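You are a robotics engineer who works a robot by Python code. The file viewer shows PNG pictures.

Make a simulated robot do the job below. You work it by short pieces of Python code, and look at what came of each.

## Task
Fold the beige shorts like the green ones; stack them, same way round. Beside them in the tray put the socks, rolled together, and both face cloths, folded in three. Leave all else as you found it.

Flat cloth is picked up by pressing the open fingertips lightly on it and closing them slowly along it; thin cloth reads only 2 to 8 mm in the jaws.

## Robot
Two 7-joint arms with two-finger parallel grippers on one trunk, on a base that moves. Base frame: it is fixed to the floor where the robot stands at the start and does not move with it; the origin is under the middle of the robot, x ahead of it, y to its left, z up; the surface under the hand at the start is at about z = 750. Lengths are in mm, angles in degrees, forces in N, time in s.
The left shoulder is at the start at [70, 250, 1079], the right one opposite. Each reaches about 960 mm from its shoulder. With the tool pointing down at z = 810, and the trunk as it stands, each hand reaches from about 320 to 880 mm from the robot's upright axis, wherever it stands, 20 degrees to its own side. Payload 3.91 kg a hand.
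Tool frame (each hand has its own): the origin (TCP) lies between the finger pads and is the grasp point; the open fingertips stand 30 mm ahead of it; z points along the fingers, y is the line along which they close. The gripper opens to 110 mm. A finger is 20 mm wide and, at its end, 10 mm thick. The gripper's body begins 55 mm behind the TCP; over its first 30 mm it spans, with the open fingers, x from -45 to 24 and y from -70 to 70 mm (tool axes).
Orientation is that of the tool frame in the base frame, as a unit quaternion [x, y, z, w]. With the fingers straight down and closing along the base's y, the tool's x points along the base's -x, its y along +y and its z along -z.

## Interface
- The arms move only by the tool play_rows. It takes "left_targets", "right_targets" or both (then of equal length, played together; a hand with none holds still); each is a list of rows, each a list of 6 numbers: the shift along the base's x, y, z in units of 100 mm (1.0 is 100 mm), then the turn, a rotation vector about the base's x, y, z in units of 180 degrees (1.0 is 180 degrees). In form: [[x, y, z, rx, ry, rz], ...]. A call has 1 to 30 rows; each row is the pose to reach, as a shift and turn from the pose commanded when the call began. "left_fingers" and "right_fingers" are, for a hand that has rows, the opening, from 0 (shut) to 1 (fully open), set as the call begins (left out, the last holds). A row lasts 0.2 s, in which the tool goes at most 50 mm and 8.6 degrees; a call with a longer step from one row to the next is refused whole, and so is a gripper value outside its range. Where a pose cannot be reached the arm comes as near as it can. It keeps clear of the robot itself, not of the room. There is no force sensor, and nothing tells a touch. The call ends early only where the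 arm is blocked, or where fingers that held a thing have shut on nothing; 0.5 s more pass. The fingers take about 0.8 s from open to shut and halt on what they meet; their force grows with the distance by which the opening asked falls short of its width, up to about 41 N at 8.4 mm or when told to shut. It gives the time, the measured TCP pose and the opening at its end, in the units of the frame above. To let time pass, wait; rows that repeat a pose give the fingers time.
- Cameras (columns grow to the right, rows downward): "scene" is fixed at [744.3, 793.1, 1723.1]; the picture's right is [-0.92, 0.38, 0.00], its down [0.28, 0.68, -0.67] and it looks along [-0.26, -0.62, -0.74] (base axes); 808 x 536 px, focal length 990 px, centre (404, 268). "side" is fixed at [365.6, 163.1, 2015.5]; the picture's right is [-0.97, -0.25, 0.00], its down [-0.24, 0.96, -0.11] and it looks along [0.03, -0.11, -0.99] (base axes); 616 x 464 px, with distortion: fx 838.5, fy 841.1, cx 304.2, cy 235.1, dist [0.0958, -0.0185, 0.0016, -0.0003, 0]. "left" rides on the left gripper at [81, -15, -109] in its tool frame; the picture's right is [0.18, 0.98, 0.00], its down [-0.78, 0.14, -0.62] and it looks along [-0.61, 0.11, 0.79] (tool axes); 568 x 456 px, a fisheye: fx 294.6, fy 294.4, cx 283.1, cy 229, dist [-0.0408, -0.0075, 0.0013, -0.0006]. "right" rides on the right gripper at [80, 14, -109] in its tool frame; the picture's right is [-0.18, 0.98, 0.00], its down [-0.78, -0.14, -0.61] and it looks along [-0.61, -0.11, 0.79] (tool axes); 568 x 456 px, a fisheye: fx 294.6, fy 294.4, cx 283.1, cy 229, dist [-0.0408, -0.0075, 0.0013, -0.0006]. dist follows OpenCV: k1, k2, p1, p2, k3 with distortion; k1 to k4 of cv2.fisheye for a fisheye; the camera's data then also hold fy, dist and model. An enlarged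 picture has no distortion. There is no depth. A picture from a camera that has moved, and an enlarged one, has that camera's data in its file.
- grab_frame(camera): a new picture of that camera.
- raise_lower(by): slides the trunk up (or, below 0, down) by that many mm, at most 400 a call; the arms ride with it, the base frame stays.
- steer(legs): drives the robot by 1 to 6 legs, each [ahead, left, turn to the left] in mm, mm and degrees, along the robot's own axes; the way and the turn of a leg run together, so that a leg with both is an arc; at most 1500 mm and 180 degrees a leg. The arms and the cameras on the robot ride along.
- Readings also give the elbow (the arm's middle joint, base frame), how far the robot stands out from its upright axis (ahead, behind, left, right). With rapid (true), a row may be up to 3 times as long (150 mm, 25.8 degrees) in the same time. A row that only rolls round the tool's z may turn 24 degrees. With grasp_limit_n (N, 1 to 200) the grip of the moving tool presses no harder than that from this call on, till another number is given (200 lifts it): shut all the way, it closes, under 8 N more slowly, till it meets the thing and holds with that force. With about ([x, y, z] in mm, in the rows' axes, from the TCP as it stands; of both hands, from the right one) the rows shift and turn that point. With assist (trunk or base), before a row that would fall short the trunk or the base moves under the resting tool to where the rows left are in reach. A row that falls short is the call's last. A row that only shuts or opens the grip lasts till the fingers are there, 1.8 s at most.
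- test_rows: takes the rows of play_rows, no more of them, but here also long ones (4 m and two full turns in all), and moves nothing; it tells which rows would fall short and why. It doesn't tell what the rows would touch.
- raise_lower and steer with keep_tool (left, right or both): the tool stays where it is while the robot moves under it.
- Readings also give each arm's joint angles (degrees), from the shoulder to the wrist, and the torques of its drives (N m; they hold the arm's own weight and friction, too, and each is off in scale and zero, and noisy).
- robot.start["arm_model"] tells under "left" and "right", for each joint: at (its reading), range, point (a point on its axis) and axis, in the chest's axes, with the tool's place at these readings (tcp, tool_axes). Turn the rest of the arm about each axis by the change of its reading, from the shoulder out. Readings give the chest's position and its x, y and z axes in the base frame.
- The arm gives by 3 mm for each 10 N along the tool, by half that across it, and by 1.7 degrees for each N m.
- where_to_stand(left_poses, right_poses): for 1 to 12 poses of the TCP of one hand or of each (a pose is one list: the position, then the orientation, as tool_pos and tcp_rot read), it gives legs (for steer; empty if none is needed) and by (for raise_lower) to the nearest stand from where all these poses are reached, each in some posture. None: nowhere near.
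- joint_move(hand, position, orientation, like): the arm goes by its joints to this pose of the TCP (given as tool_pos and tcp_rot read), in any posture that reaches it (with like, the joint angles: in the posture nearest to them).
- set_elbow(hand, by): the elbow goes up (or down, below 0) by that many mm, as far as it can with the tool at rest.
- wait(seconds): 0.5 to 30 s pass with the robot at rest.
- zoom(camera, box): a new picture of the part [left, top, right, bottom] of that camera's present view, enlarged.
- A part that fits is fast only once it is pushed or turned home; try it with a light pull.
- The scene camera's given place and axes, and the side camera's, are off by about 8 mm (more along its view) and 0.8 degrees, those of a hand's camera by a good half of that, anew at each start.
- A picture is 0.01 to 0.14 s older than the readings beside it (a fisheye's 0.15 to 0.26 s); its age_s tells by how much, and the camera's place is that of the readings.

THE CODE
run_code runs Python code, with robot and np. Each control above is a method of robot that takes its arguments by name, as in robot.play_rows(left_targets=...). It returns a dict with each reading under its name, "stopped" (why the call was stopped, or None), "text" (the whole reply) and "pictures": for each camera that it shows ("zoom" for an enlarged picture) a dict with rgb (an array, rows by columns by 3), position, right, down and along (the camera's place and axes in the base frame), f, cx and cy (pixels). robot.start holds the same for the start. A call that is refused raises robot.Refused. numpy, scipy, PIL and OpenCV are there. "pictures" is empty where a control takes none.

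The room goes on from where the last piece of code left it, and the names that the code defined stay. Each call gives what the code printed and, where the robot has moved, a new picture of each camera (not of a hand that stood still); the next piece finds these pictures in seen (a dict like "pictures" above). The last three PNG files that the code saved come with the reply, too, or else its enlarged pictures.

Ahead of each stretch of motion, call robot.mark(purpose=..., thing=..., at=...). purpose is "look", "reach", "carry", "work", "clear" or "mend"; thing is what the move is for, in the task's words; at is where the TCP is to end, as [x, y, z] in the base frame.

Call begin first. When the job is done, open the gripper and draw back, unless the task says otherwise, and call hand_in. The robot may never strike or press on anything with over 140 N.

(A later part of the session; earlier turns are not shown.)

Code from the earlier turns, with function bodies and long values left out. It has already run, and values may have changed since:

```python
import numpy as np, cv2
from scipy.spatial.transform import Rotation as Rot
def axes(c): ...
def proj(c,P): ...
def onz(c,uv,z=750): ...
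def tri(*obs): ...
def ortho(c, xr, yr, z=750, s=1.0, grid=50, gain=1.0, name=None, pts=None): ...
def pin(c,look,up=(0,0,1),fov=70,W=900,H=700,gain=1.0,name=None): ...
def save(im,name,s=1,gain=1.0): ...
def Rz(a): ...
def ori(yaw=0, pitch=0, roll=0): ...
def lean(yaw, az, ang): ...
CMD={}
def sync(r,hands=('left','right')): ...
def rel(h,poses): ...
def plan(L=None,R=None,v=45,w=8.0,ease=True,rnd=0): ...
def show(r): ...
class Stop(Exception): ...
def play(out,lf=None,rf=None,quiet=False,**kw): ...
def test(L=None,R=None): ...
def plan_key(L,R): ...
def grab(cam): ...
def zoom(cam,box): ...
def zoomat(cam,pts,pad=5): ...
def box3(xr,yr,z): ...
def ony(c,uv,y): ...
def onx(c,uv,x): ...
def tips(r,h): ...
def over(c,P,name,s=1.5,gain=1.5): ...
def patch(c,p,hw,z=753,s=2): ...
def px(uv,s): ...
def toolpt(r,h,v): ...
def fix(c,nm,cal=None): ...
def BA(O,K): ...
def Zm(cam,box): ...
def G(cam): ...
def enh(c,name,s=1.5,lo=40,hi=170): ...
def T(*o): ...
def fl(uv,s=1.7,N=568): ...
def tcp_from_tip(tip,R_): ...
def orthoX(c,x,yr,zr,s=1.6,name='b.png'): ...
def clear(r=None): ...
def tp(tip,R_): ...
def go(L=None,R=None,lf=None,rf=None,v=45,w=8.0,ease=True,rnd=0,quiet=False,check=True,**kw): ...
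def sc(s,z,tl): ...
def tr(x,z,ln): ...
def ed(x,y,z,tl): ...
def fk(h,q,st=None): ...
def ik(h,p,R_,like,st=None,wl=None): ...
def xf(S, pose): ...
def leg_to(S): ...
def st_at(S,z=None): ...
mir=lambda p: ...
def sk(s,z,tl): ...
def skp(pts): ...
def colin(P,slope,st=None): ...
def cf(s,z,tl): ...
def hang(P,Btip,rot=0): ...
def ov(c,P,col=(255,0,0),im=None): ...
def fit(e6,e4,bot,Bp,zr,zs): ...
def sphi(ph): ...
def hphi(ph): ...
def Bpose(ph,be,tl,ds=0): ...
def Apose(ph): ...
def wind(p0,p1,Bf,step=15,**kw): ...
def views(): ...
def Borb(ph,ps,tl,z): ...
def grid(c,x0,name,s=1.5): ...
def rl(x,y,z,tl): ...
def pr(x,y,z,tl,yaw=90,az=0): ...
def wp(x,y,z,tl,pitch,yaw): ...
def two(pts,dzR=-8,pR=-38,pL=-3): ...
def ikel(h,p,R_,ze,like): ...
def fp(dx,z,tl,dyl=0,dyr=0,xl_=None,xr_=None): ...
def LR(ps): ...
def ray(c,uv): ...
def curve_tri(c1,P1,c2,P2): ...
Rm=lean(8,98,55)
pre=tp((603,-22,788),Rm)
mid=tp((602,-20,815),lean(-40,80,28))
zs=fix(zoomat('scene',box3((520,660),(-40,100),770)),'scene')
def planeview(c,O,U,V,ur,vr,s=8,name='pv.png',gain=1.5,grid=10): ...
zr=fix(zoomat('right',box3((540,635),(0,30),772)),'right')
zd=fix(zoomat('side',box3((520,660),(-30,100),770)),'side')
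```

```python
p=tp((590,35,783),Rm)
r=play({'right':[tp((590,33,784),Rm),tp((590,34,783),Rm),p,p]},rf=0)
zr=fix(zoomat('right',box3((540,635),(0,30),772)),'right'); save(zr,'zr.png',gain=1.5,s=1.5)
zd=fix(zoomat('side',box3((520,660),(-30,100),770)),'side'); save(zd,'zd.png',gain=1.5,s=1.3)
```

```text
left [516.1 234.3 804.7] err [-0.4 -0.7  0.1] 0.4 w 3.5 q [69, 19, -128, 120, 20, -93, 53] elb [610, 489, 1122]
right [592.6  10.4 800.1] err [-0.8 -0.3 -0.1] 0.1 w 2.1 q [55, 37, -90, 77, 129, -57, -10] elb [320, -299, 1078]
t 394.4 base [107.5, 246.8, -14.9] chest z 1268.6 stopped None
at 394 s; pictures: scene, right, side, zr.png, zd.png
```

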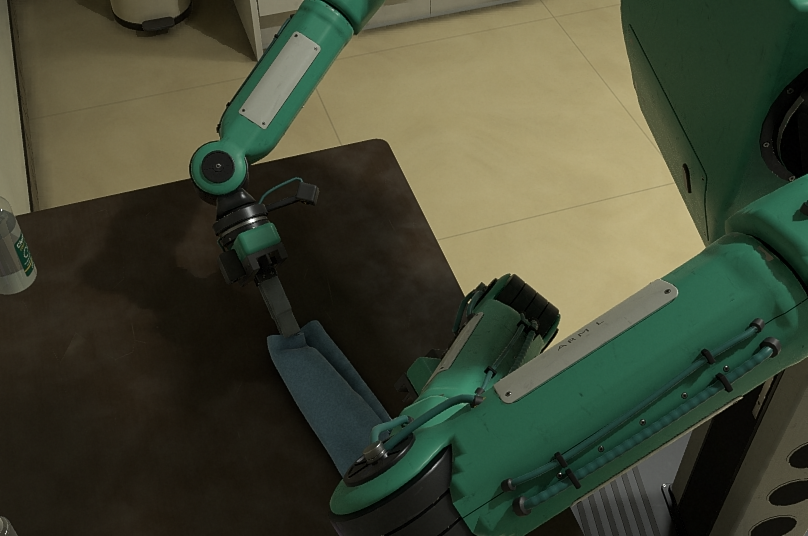

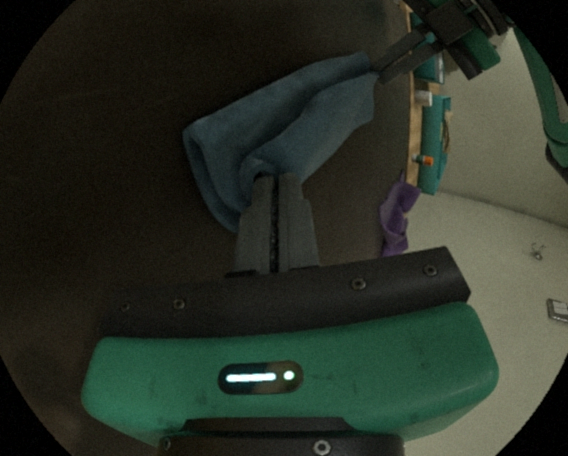

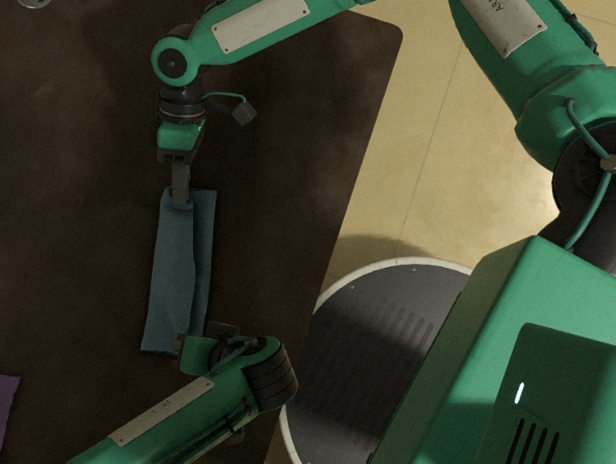

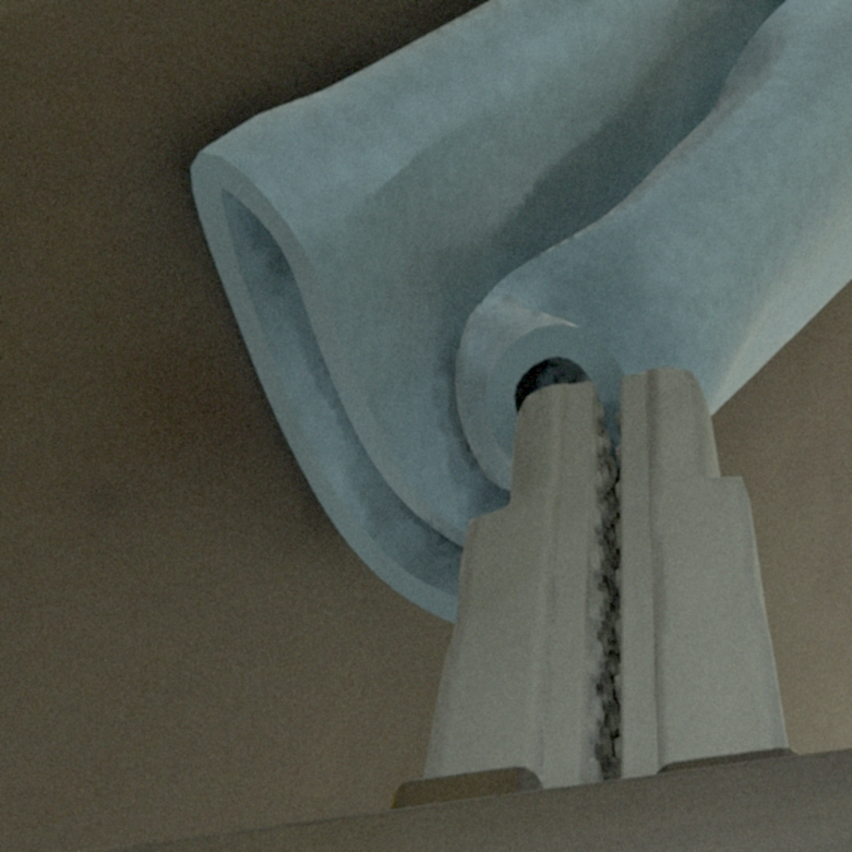

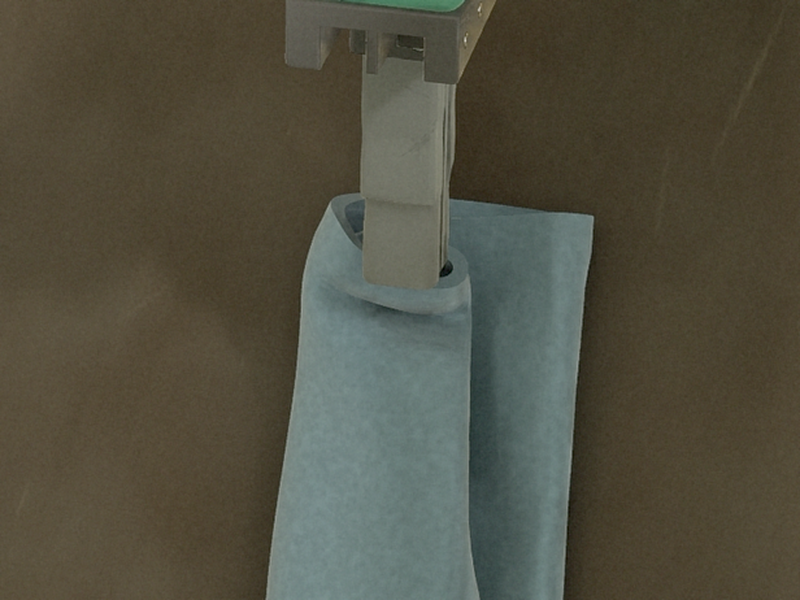

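```python
ax=np.array([-0.135,0.99,0])
Rl=Rot.from_rotvec(np.radians(12)*ax)*Rm
try:
    r=go(R=[tp((596,24,792),Rot.from_rotvec(np.radians(6)*ax)*Rm),tp((606,17,805),Rl)],v=8,rnd=4)
except Stop as e: print(e)
zr=fix(zoomat('right',box3((540,635),(0,30),778)),'right'); save(zr,'zr.png',gain=1.5,s=1.5)
zd=fix(zoomat('side',box3((500,660),(-30,260),770)),'side'); save(zd,'zd.png',gain=1.5,s=1.3)
```

```text
left [516.1 234.1 804.8] err [-0.4 -0.9  0.2] 0.4 w 3.5 q [69, 19, -128, 120, 20, -93, 53] elb [611, 489, 1122]
right [612.6  -7.3 822.1] err [-0.4 -0.4  0.3] 0.2 w 2.0 q [60, 33, -92, 70, 133, -68, -2] elb [349, -287, 1096]
t 396.1 base [107.5, 246.8, -14.9] chest z 1268.4 stopped None
at 396 s; pictures: scene, right, side, zr.png, zd.png
```

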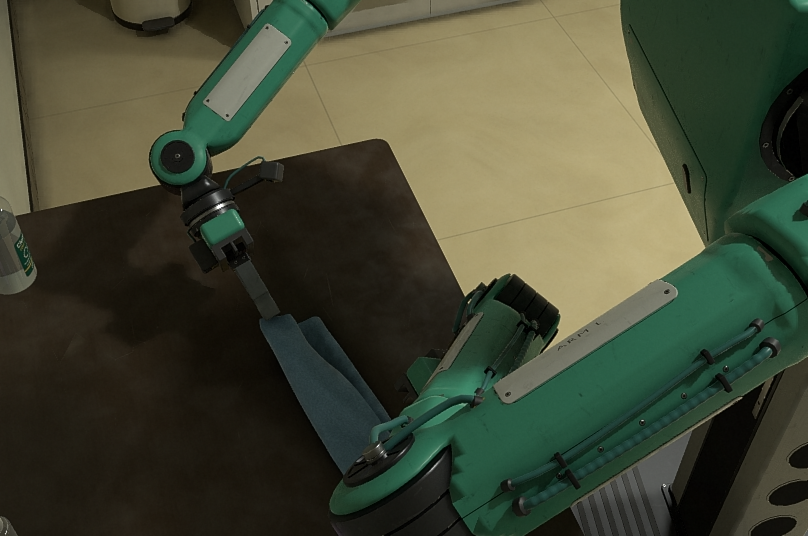

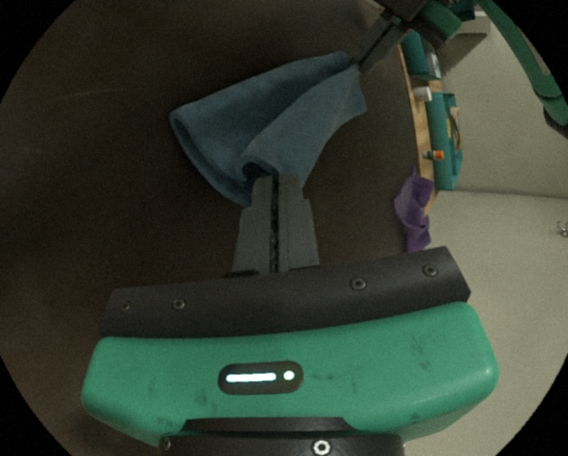

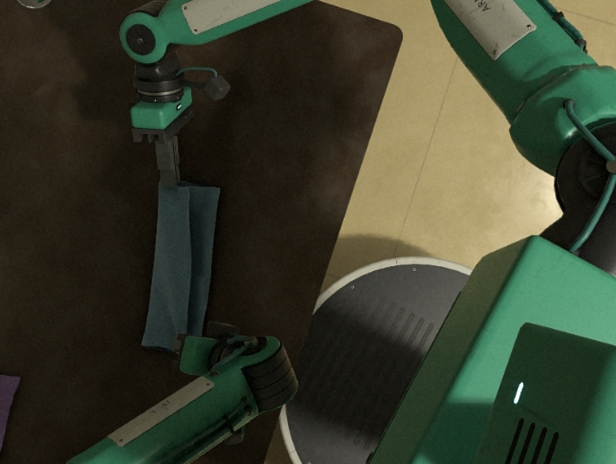

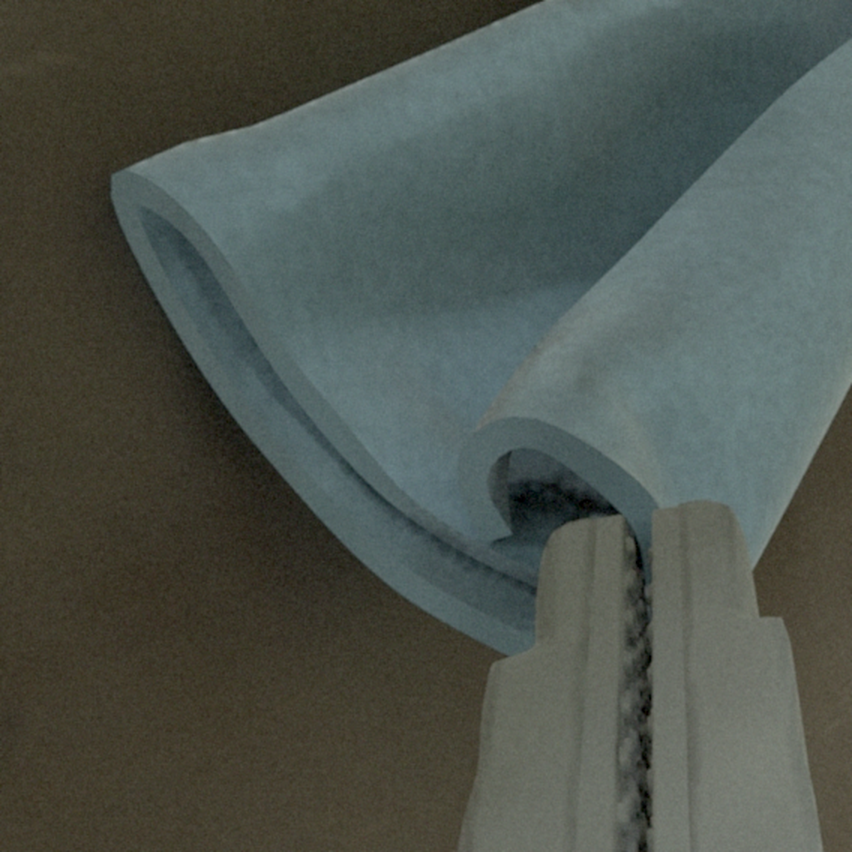

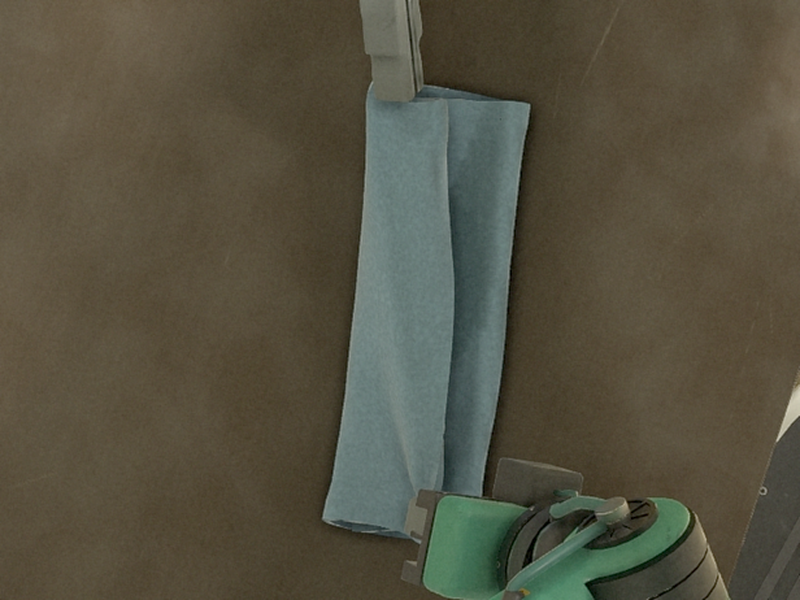

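```python
planeview(zr,(0,10,0),(1,0.0,0),(0,0,1),(530,650),(740,820),s=8)
ortho(zd,(490,650),(-20,270),z=770,s=3.5,grid=25,name='o1.png',gain=1.4)
zl=fix(zoomat('left',box3((490,620),(200,265),770)),'left'); save(zl,'zl.png',gain=1.6,s=1.3)
```

```text
at 396 s; pictures: pv.png, o1.png, zl.png
```

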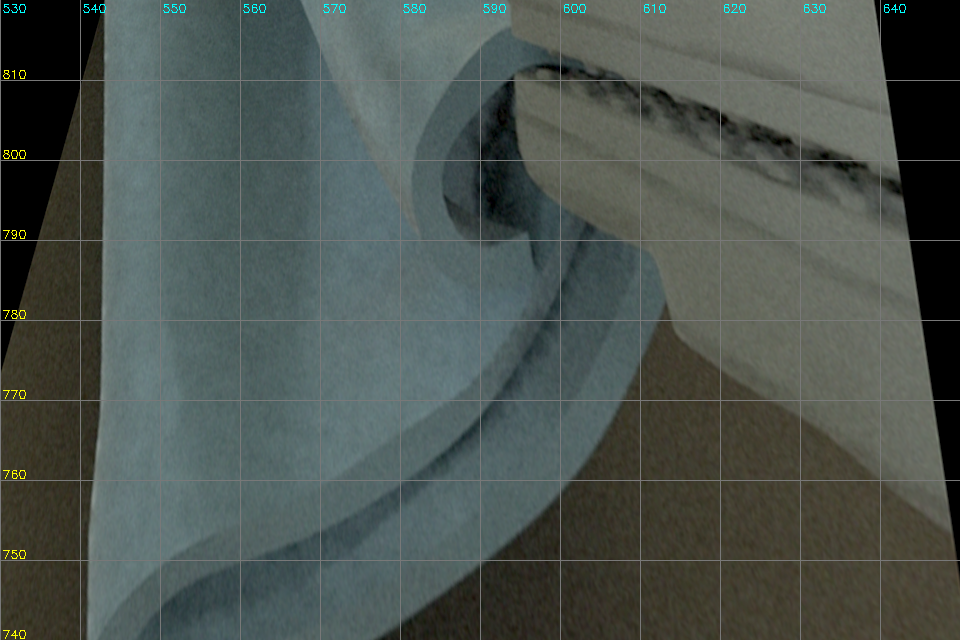

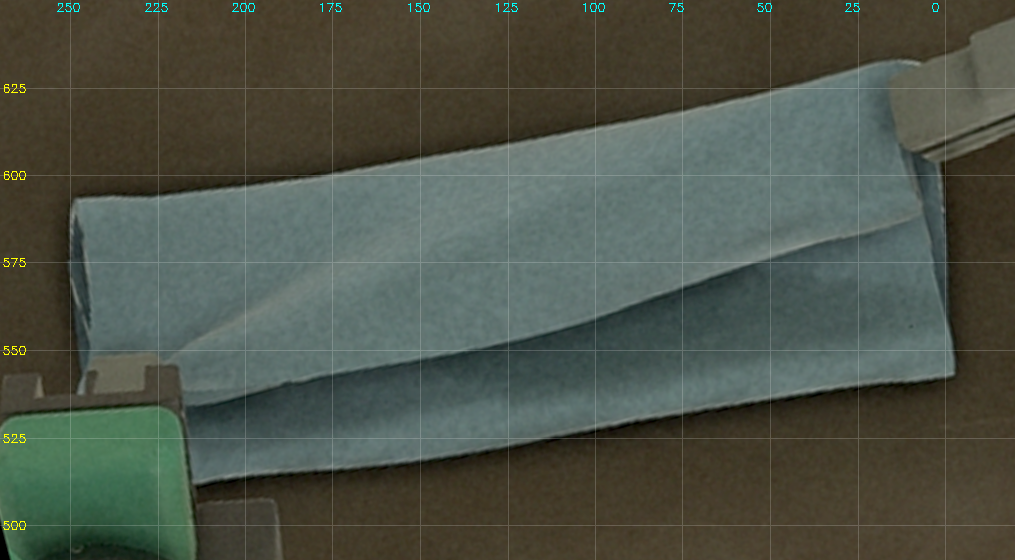

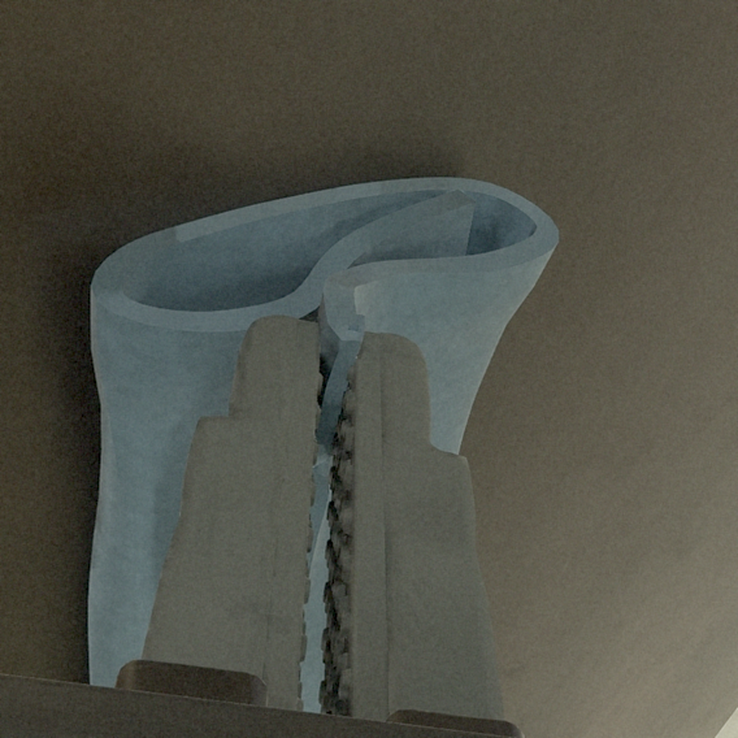

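```python
Rl2=Rot.from_rotvec(np.radians(24)*ax)*Rm
try:
    r=go(R=[tp((633,22,794),Rl2)],v=7,w=4)
except Stop as e: print(e)
zr=fix(zoomat('right',box3((540,655),(0,30),778)),'right'); save(zr,'zr.png',gain=1.5,s=1.5)
zd=fix(zoomat('side',box3((500,660),(-30,260),770)),'side'); ortho(zd,(490,670),(-20,270),z=770,s=3.5,grid=25,name='o1.png',gain=1.4)
```

```text
left [516.1 234.1 804.7] err [-0.4 -0.9  0.1] 0.4 w 3.5 q [69, 19, -128, 120, 20, -93, 53] elb [611, 489, 1122]
right [642.7  -1.3 810. ] err [-0.6  0.1  0.3] 0.2 w 2.0 q [61, 24, -93, 54, 136, -80, 3] elb [390, -238, 1087]
t 397.7 base [107.5, 246.8, -14.9] chest z 1268.4 stopped None
at 398 s; pictures: scene, right, side, zr.png, o1.png
```

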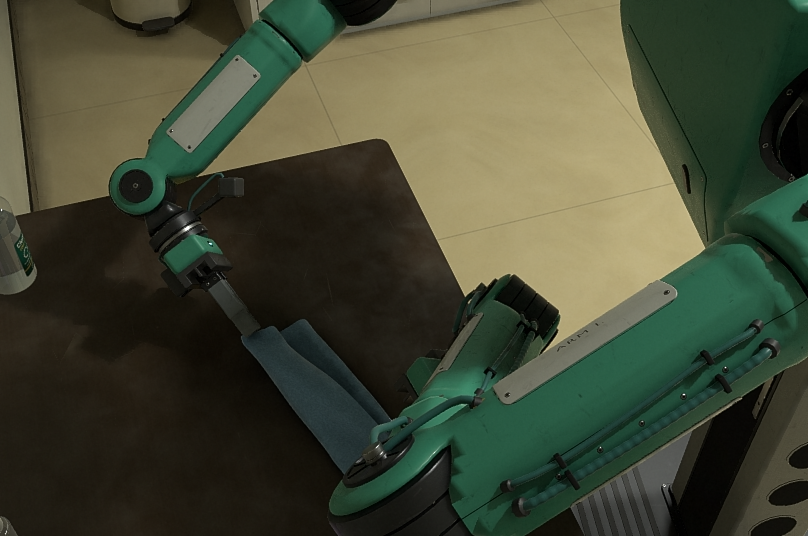

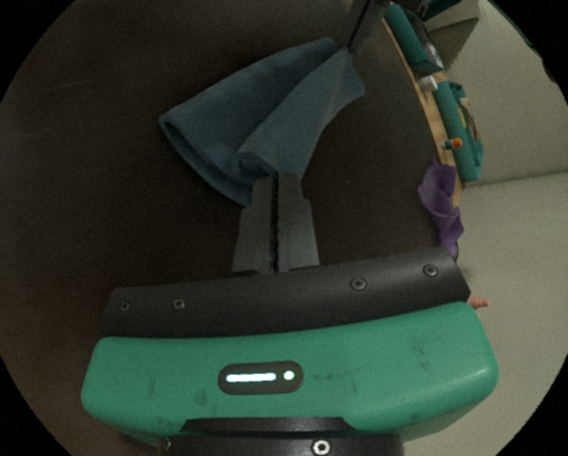

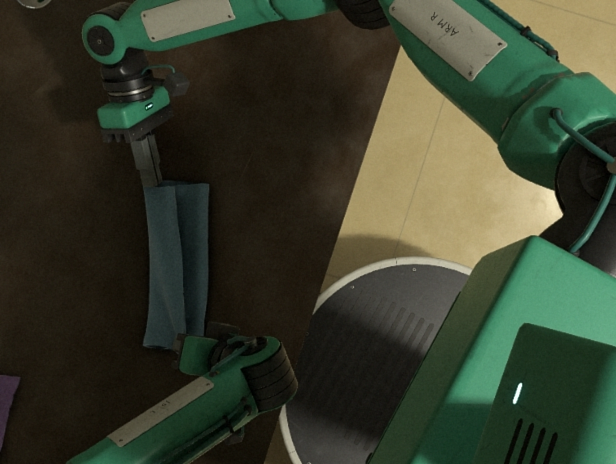

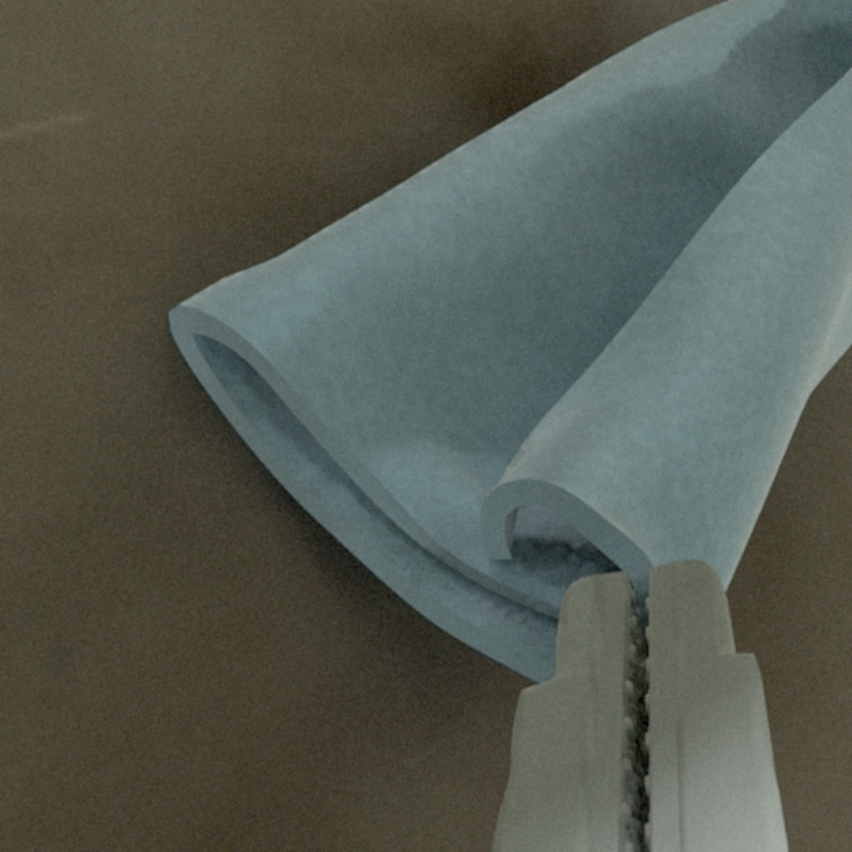

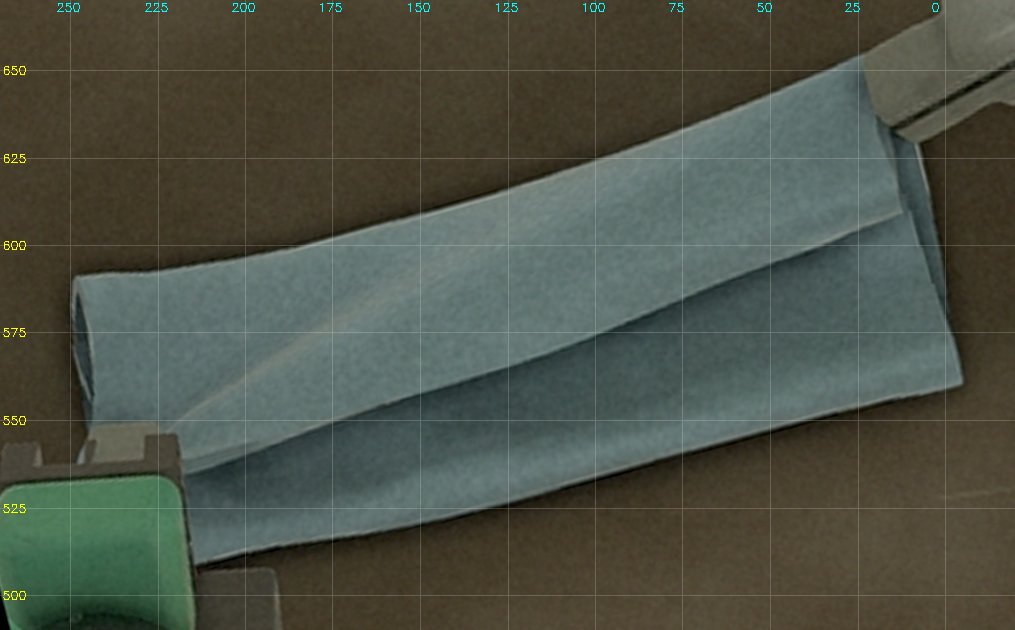

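```python
planeview(zr,(0,8-0.2*610,0),(1,0.2,0),(0,0,1),(550,660),(735,815),s=8)
zs=fix(zoomat('scene',box3((540,670),(-20,140),770)),'scene'); save(zs,'zs.png',gain=1.5)
```

```text
at 398 s; pictures: pv.png, zs.png
```

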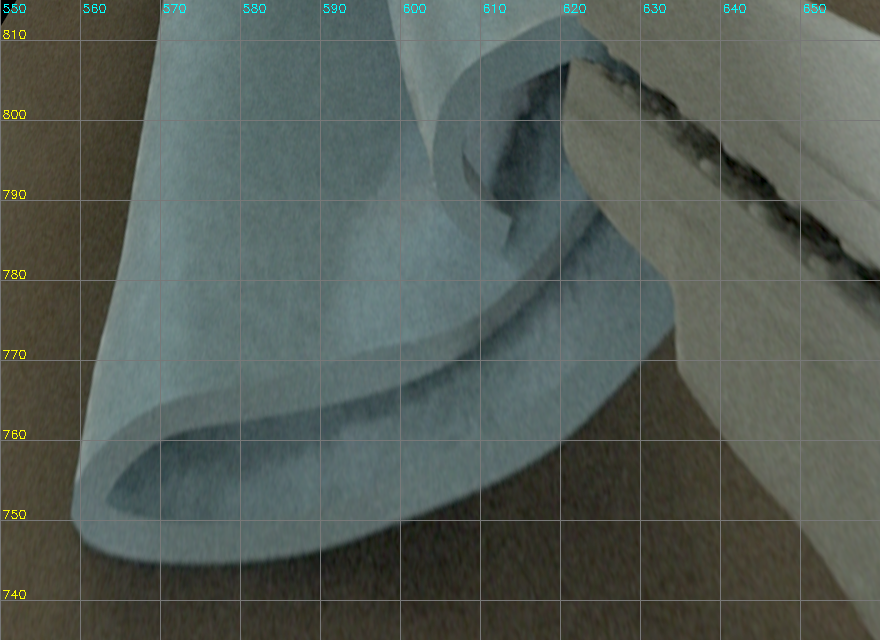

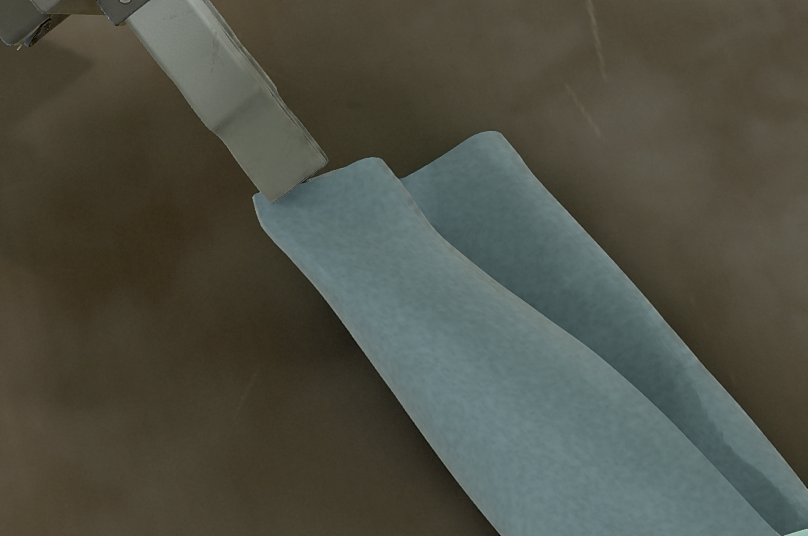

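```python
Rl3=Rot.from_rotvec(np.radians(14)*ax)*Rm
try:
    r=go(R=[tp((615,19,806),Rot.from_rotvec(np.radians(20)*ax)*Rm),tp((592,14,808),Rl3)],v=8,w=4,rnd=6)
except Stop as e: print(e)
zr=fix(zoomat('right',box3((530,635),(-5,30),778)),'right'); save(zr,'zr.png',gain=1.5,s=1.3)
planeview(zr,(0,6-0.15*590,0),(1,0.15,0),(0,0,1),(530,640),(735,825),s=7)
zd=fix(zoomat('side',box3((500,660),(-30,260),770)),'side'); ortho(zd,(490,670),(-20,270),z=770,s=3.5,grid=25,name='o1.png',gain=1.4)
```

```text
left [516.1 234.3 804.7] err [-0.4 -0.7  0.1] 0.4 w 3.5 q [69, 19, -128, 120, 20, -93, 53] elb [610, 489, 1122]
right [599.4  -9.5 824.7] err [-0.1  0.3  0. ] 0.3 w 2.0 q [60, 35, -93, 72, 133, -68, 0] elb [342, -295, 1099]
t 399.7 base [107.5, 246.8, -14.9] chest z 1269.2 stopped None
at 400 s; pictures: scene, right, side, zr.png, pv.png, o1.png
```

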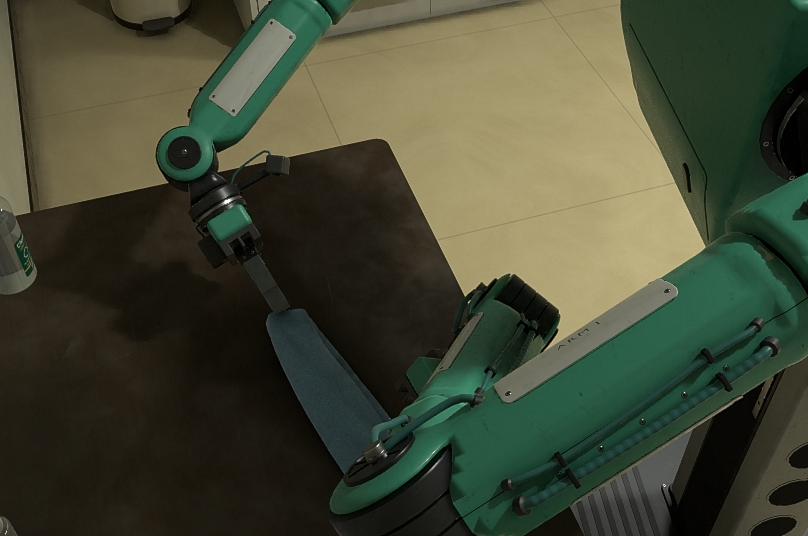

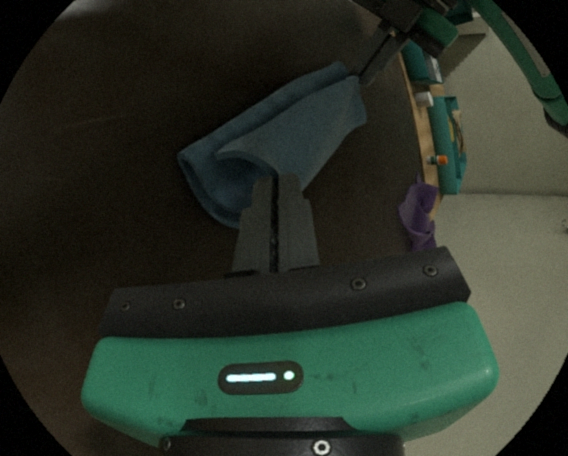

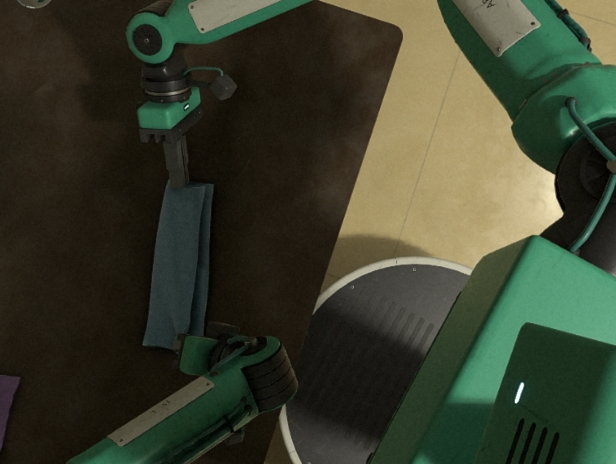

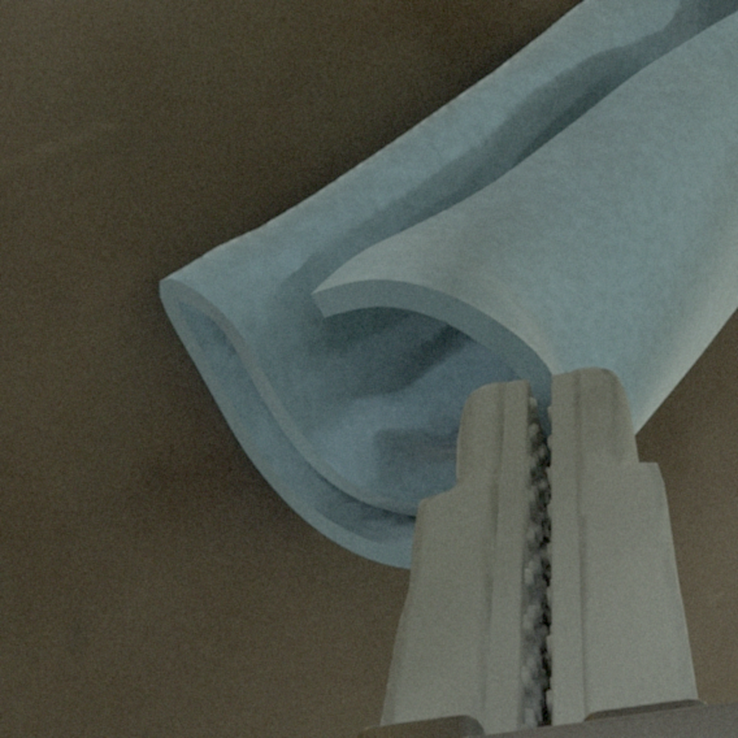

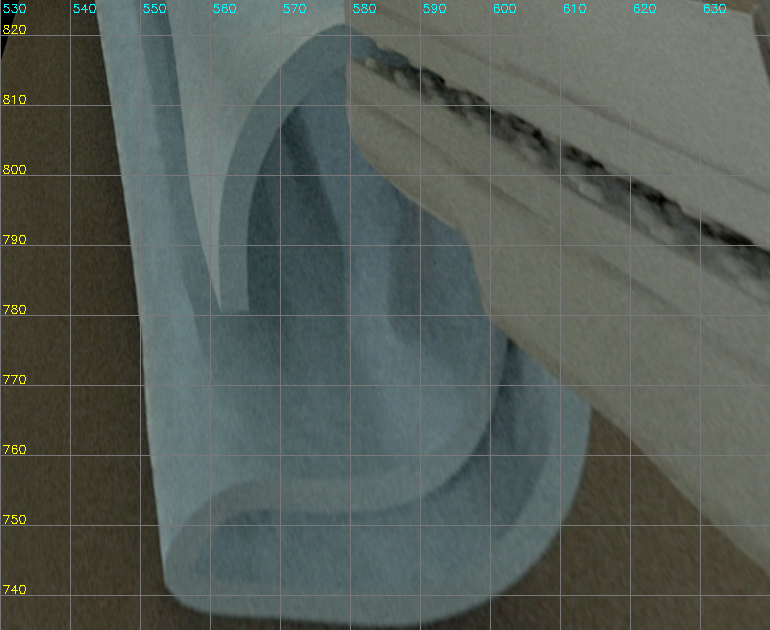

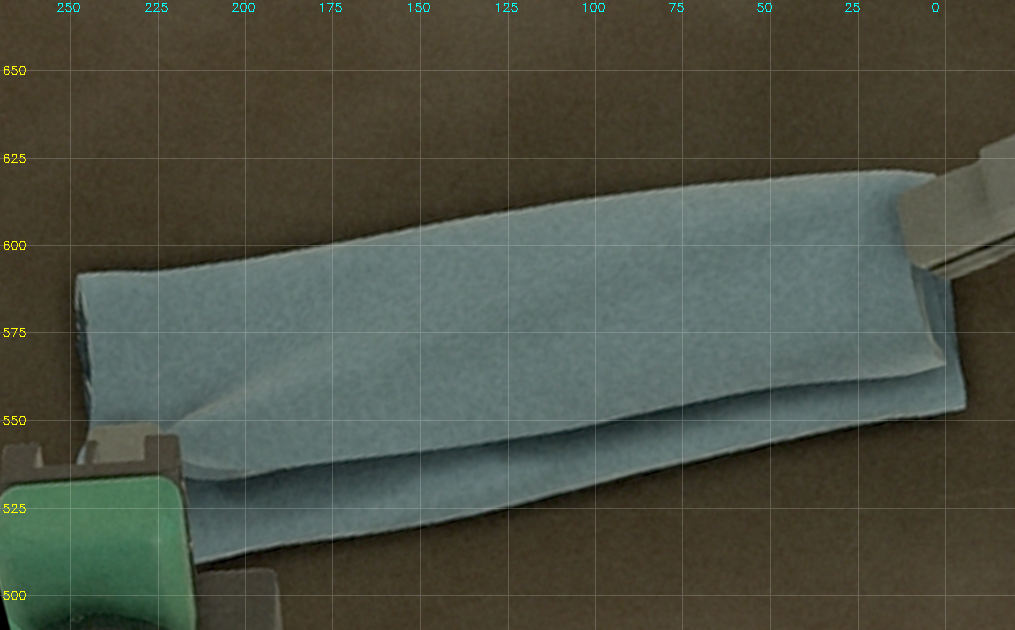

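```python
Rl4=Rot.from_rotvec(np.radians(8)*ax)*Rm
robot.mark(purpose='work',thing='blue face cloth',at=[610,-7,795])
try:
    r=go(L=[wp(531,234,781,39,0,-84),wp(527,234,780,40,0,-83),wp(524,233,779,41,0,-82)],R=[tp((587,13,797),Rl3),tp((597,15,786),Rl4),tp((605,16,778),Rl4)],v=7,w=4,rnd=4)
except Stop as e: print(e)
zr=fix(zoomat('right',box3((530,645),(-5,30),770)),'right'); save(zr,'zr.png',gain=1.5,s=1.3)
zl=fix(zoomat('left',box3((490,620),(200,265),770)),'left'); save(zl,'zl.png',gain=1.6,s=1.3)
zd=fix(zoomat('side',box3((500,660),(-30,260),770)),'side'); ortho(zd,(490,670),(-20,270),z=765,s=3.5,grid=25,name='o1.png',gain=1.4)
```

```text
left [504.6 232.9 801.6] err [ 0.3 -0.1 -0. ] 0.3 w 3.5 q [67, 17, -129, 120, 16, -98, 57] elb [603, 481, 1105]
right [610.3  -8.1 795.3] err [-0.5 -0.1  0.3] 0.4 w 2.0 q [57, 33, -91, 68, 131, -66, -7] elb [342, -283, 1080]
t 402.5 base [107.5, 246.8, -14.9] chest z 1269.2 stopped None
at 403 s; pictures: scene, right, left, side, zr.png, zl.png, o1.png
```

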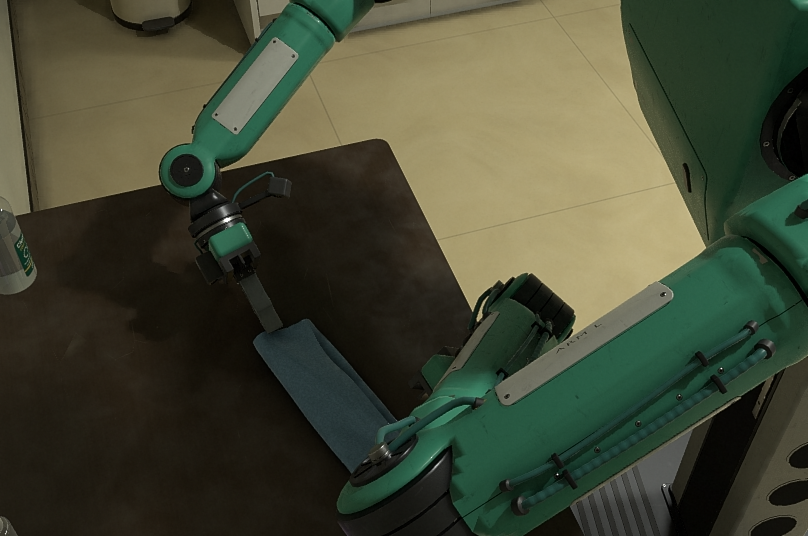

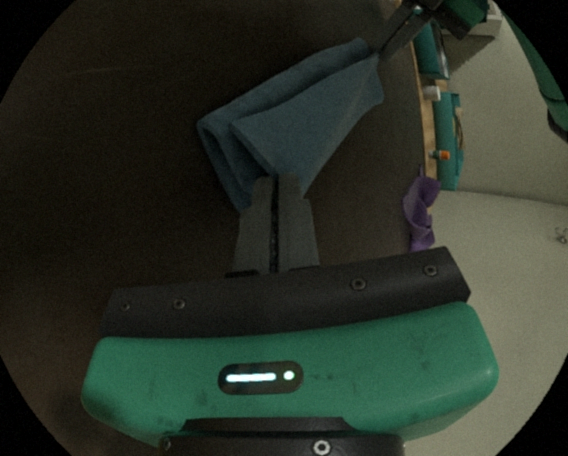

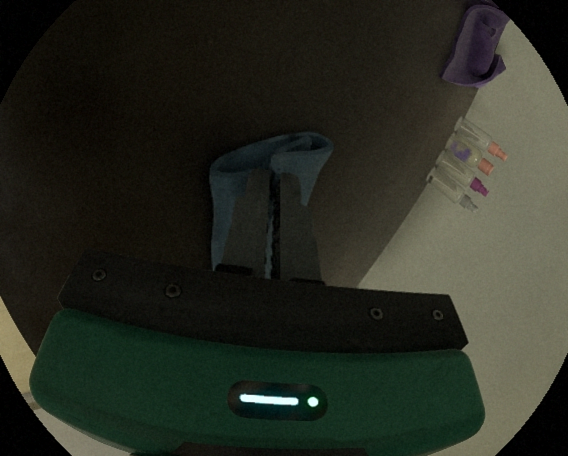

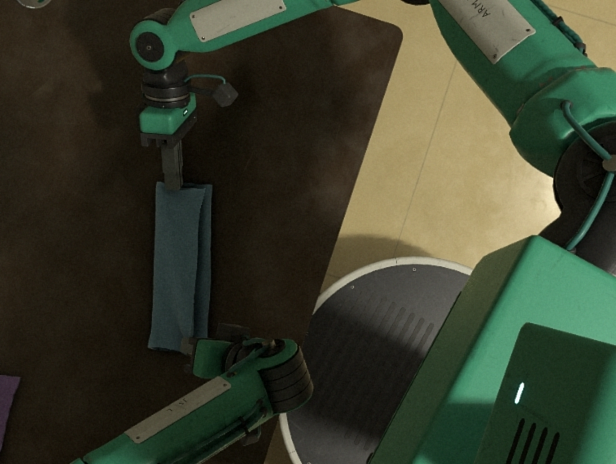

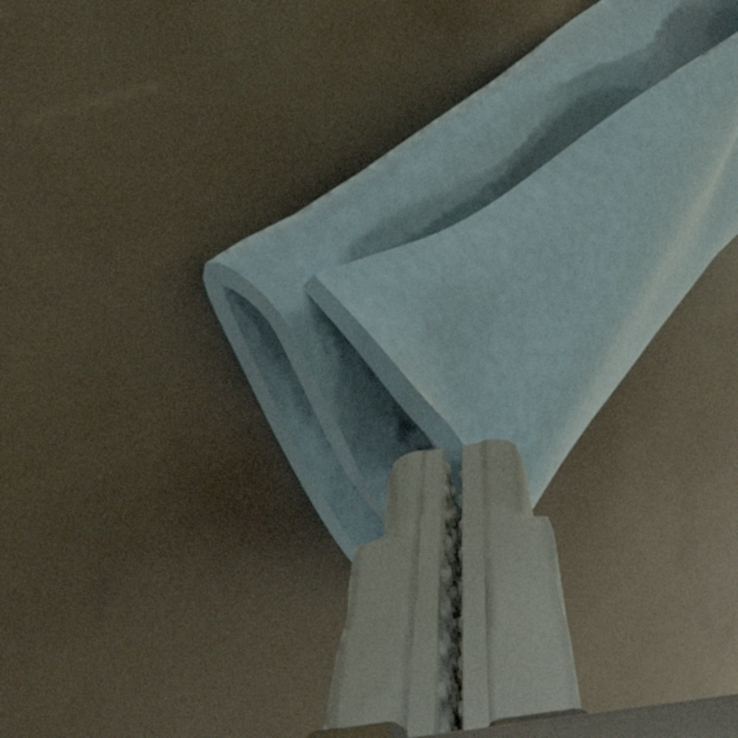

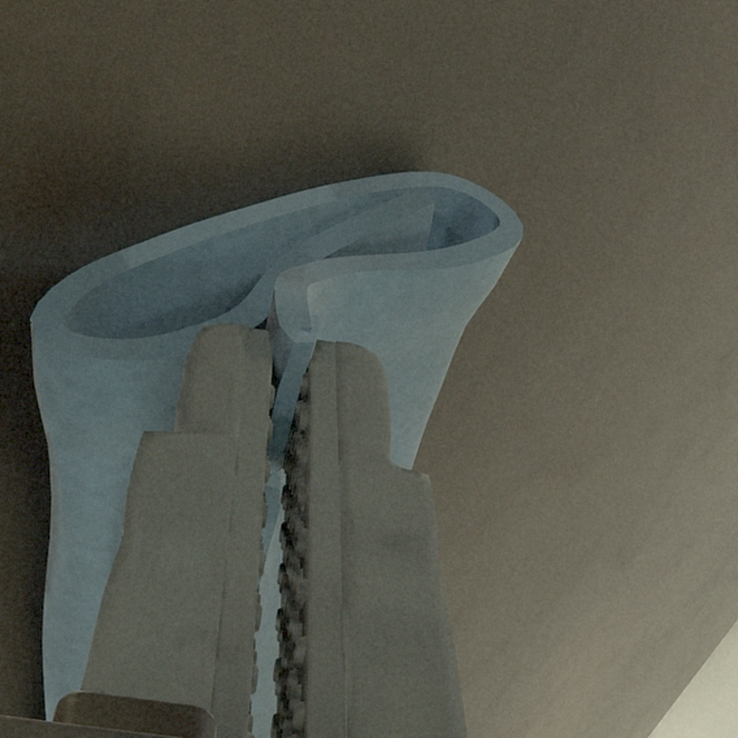

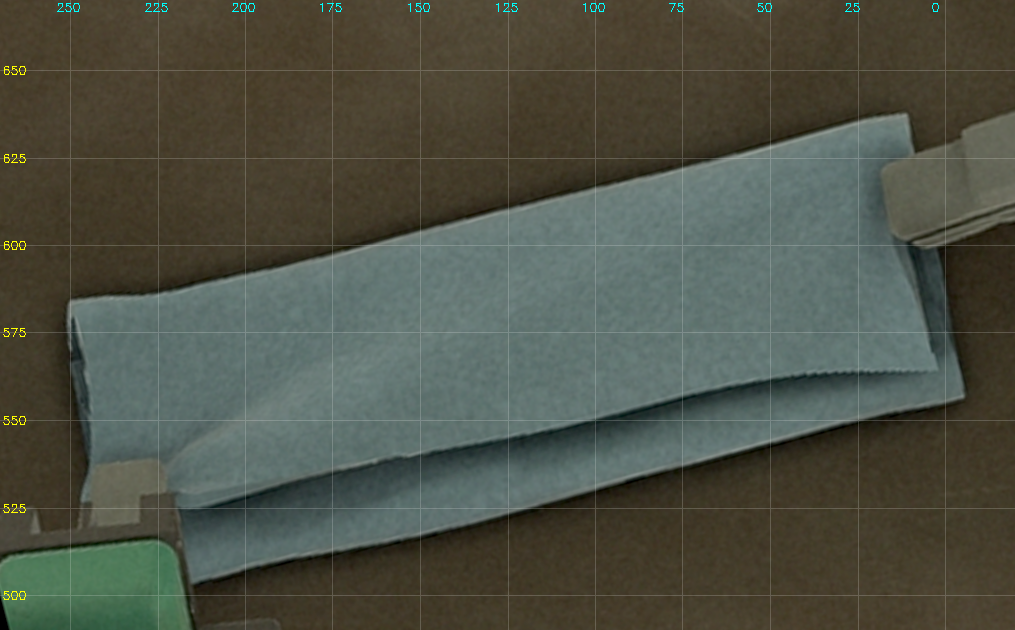

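```python
def back(h,d,extra=(0,0,0)):
    p,R_=CMD[h]; return (p-R_.apply([0,0,d])+np.array(extra,float),R_)
robot.mark(purpose='clear',thing='blue face cloth',at=[478,228,832])
Ls=[back('left',d) for d in (0,1,5,14,28,40)]; Rs=[back('right',d) for d in (0,2,6,14,26,36)]
r=play({'left':Ls,'right':Rs},lf=0.125,rf=0.12)
zr=fix(zoomat('right',box3((530,645),(-5,30),765)),'right'); save(zr,'zr.png',gain=1.5,s=1.3)
zl=fix(zoomat('left',box3((490,600),(200,265),765)),'left'); save(zl,'zl.png',gain=1.6,s=1.3)
zd=fix(zoomat('side',box3((490,660),(-30,270),770)),'side'); ortho(zd,(480,660),(-20,270),z=765,s=3.5,grid=25,name='o1.png',gain=1.4)
```

```text
left [477.7 233.4 832. ] err [-0.4  0.4  0.2] 0.3 w 13.4 q [67, 16, -128, 125, 18, -104, 58] elb [604, 471, 1105]
right [617.5 -37.2 815.8] err [-0.2 -0.4  0.3] 0.4 w 13.0 q [59, 35, -91, 68, 134, -69, -9] elb [339, -295, 1095]
t 404.5 base [107.5, 246.8, -14.9] chest z 1268.9 stopped None
at 405 s; pictures: scene, right, left, side, zr.png, zl.png, o1.png
```

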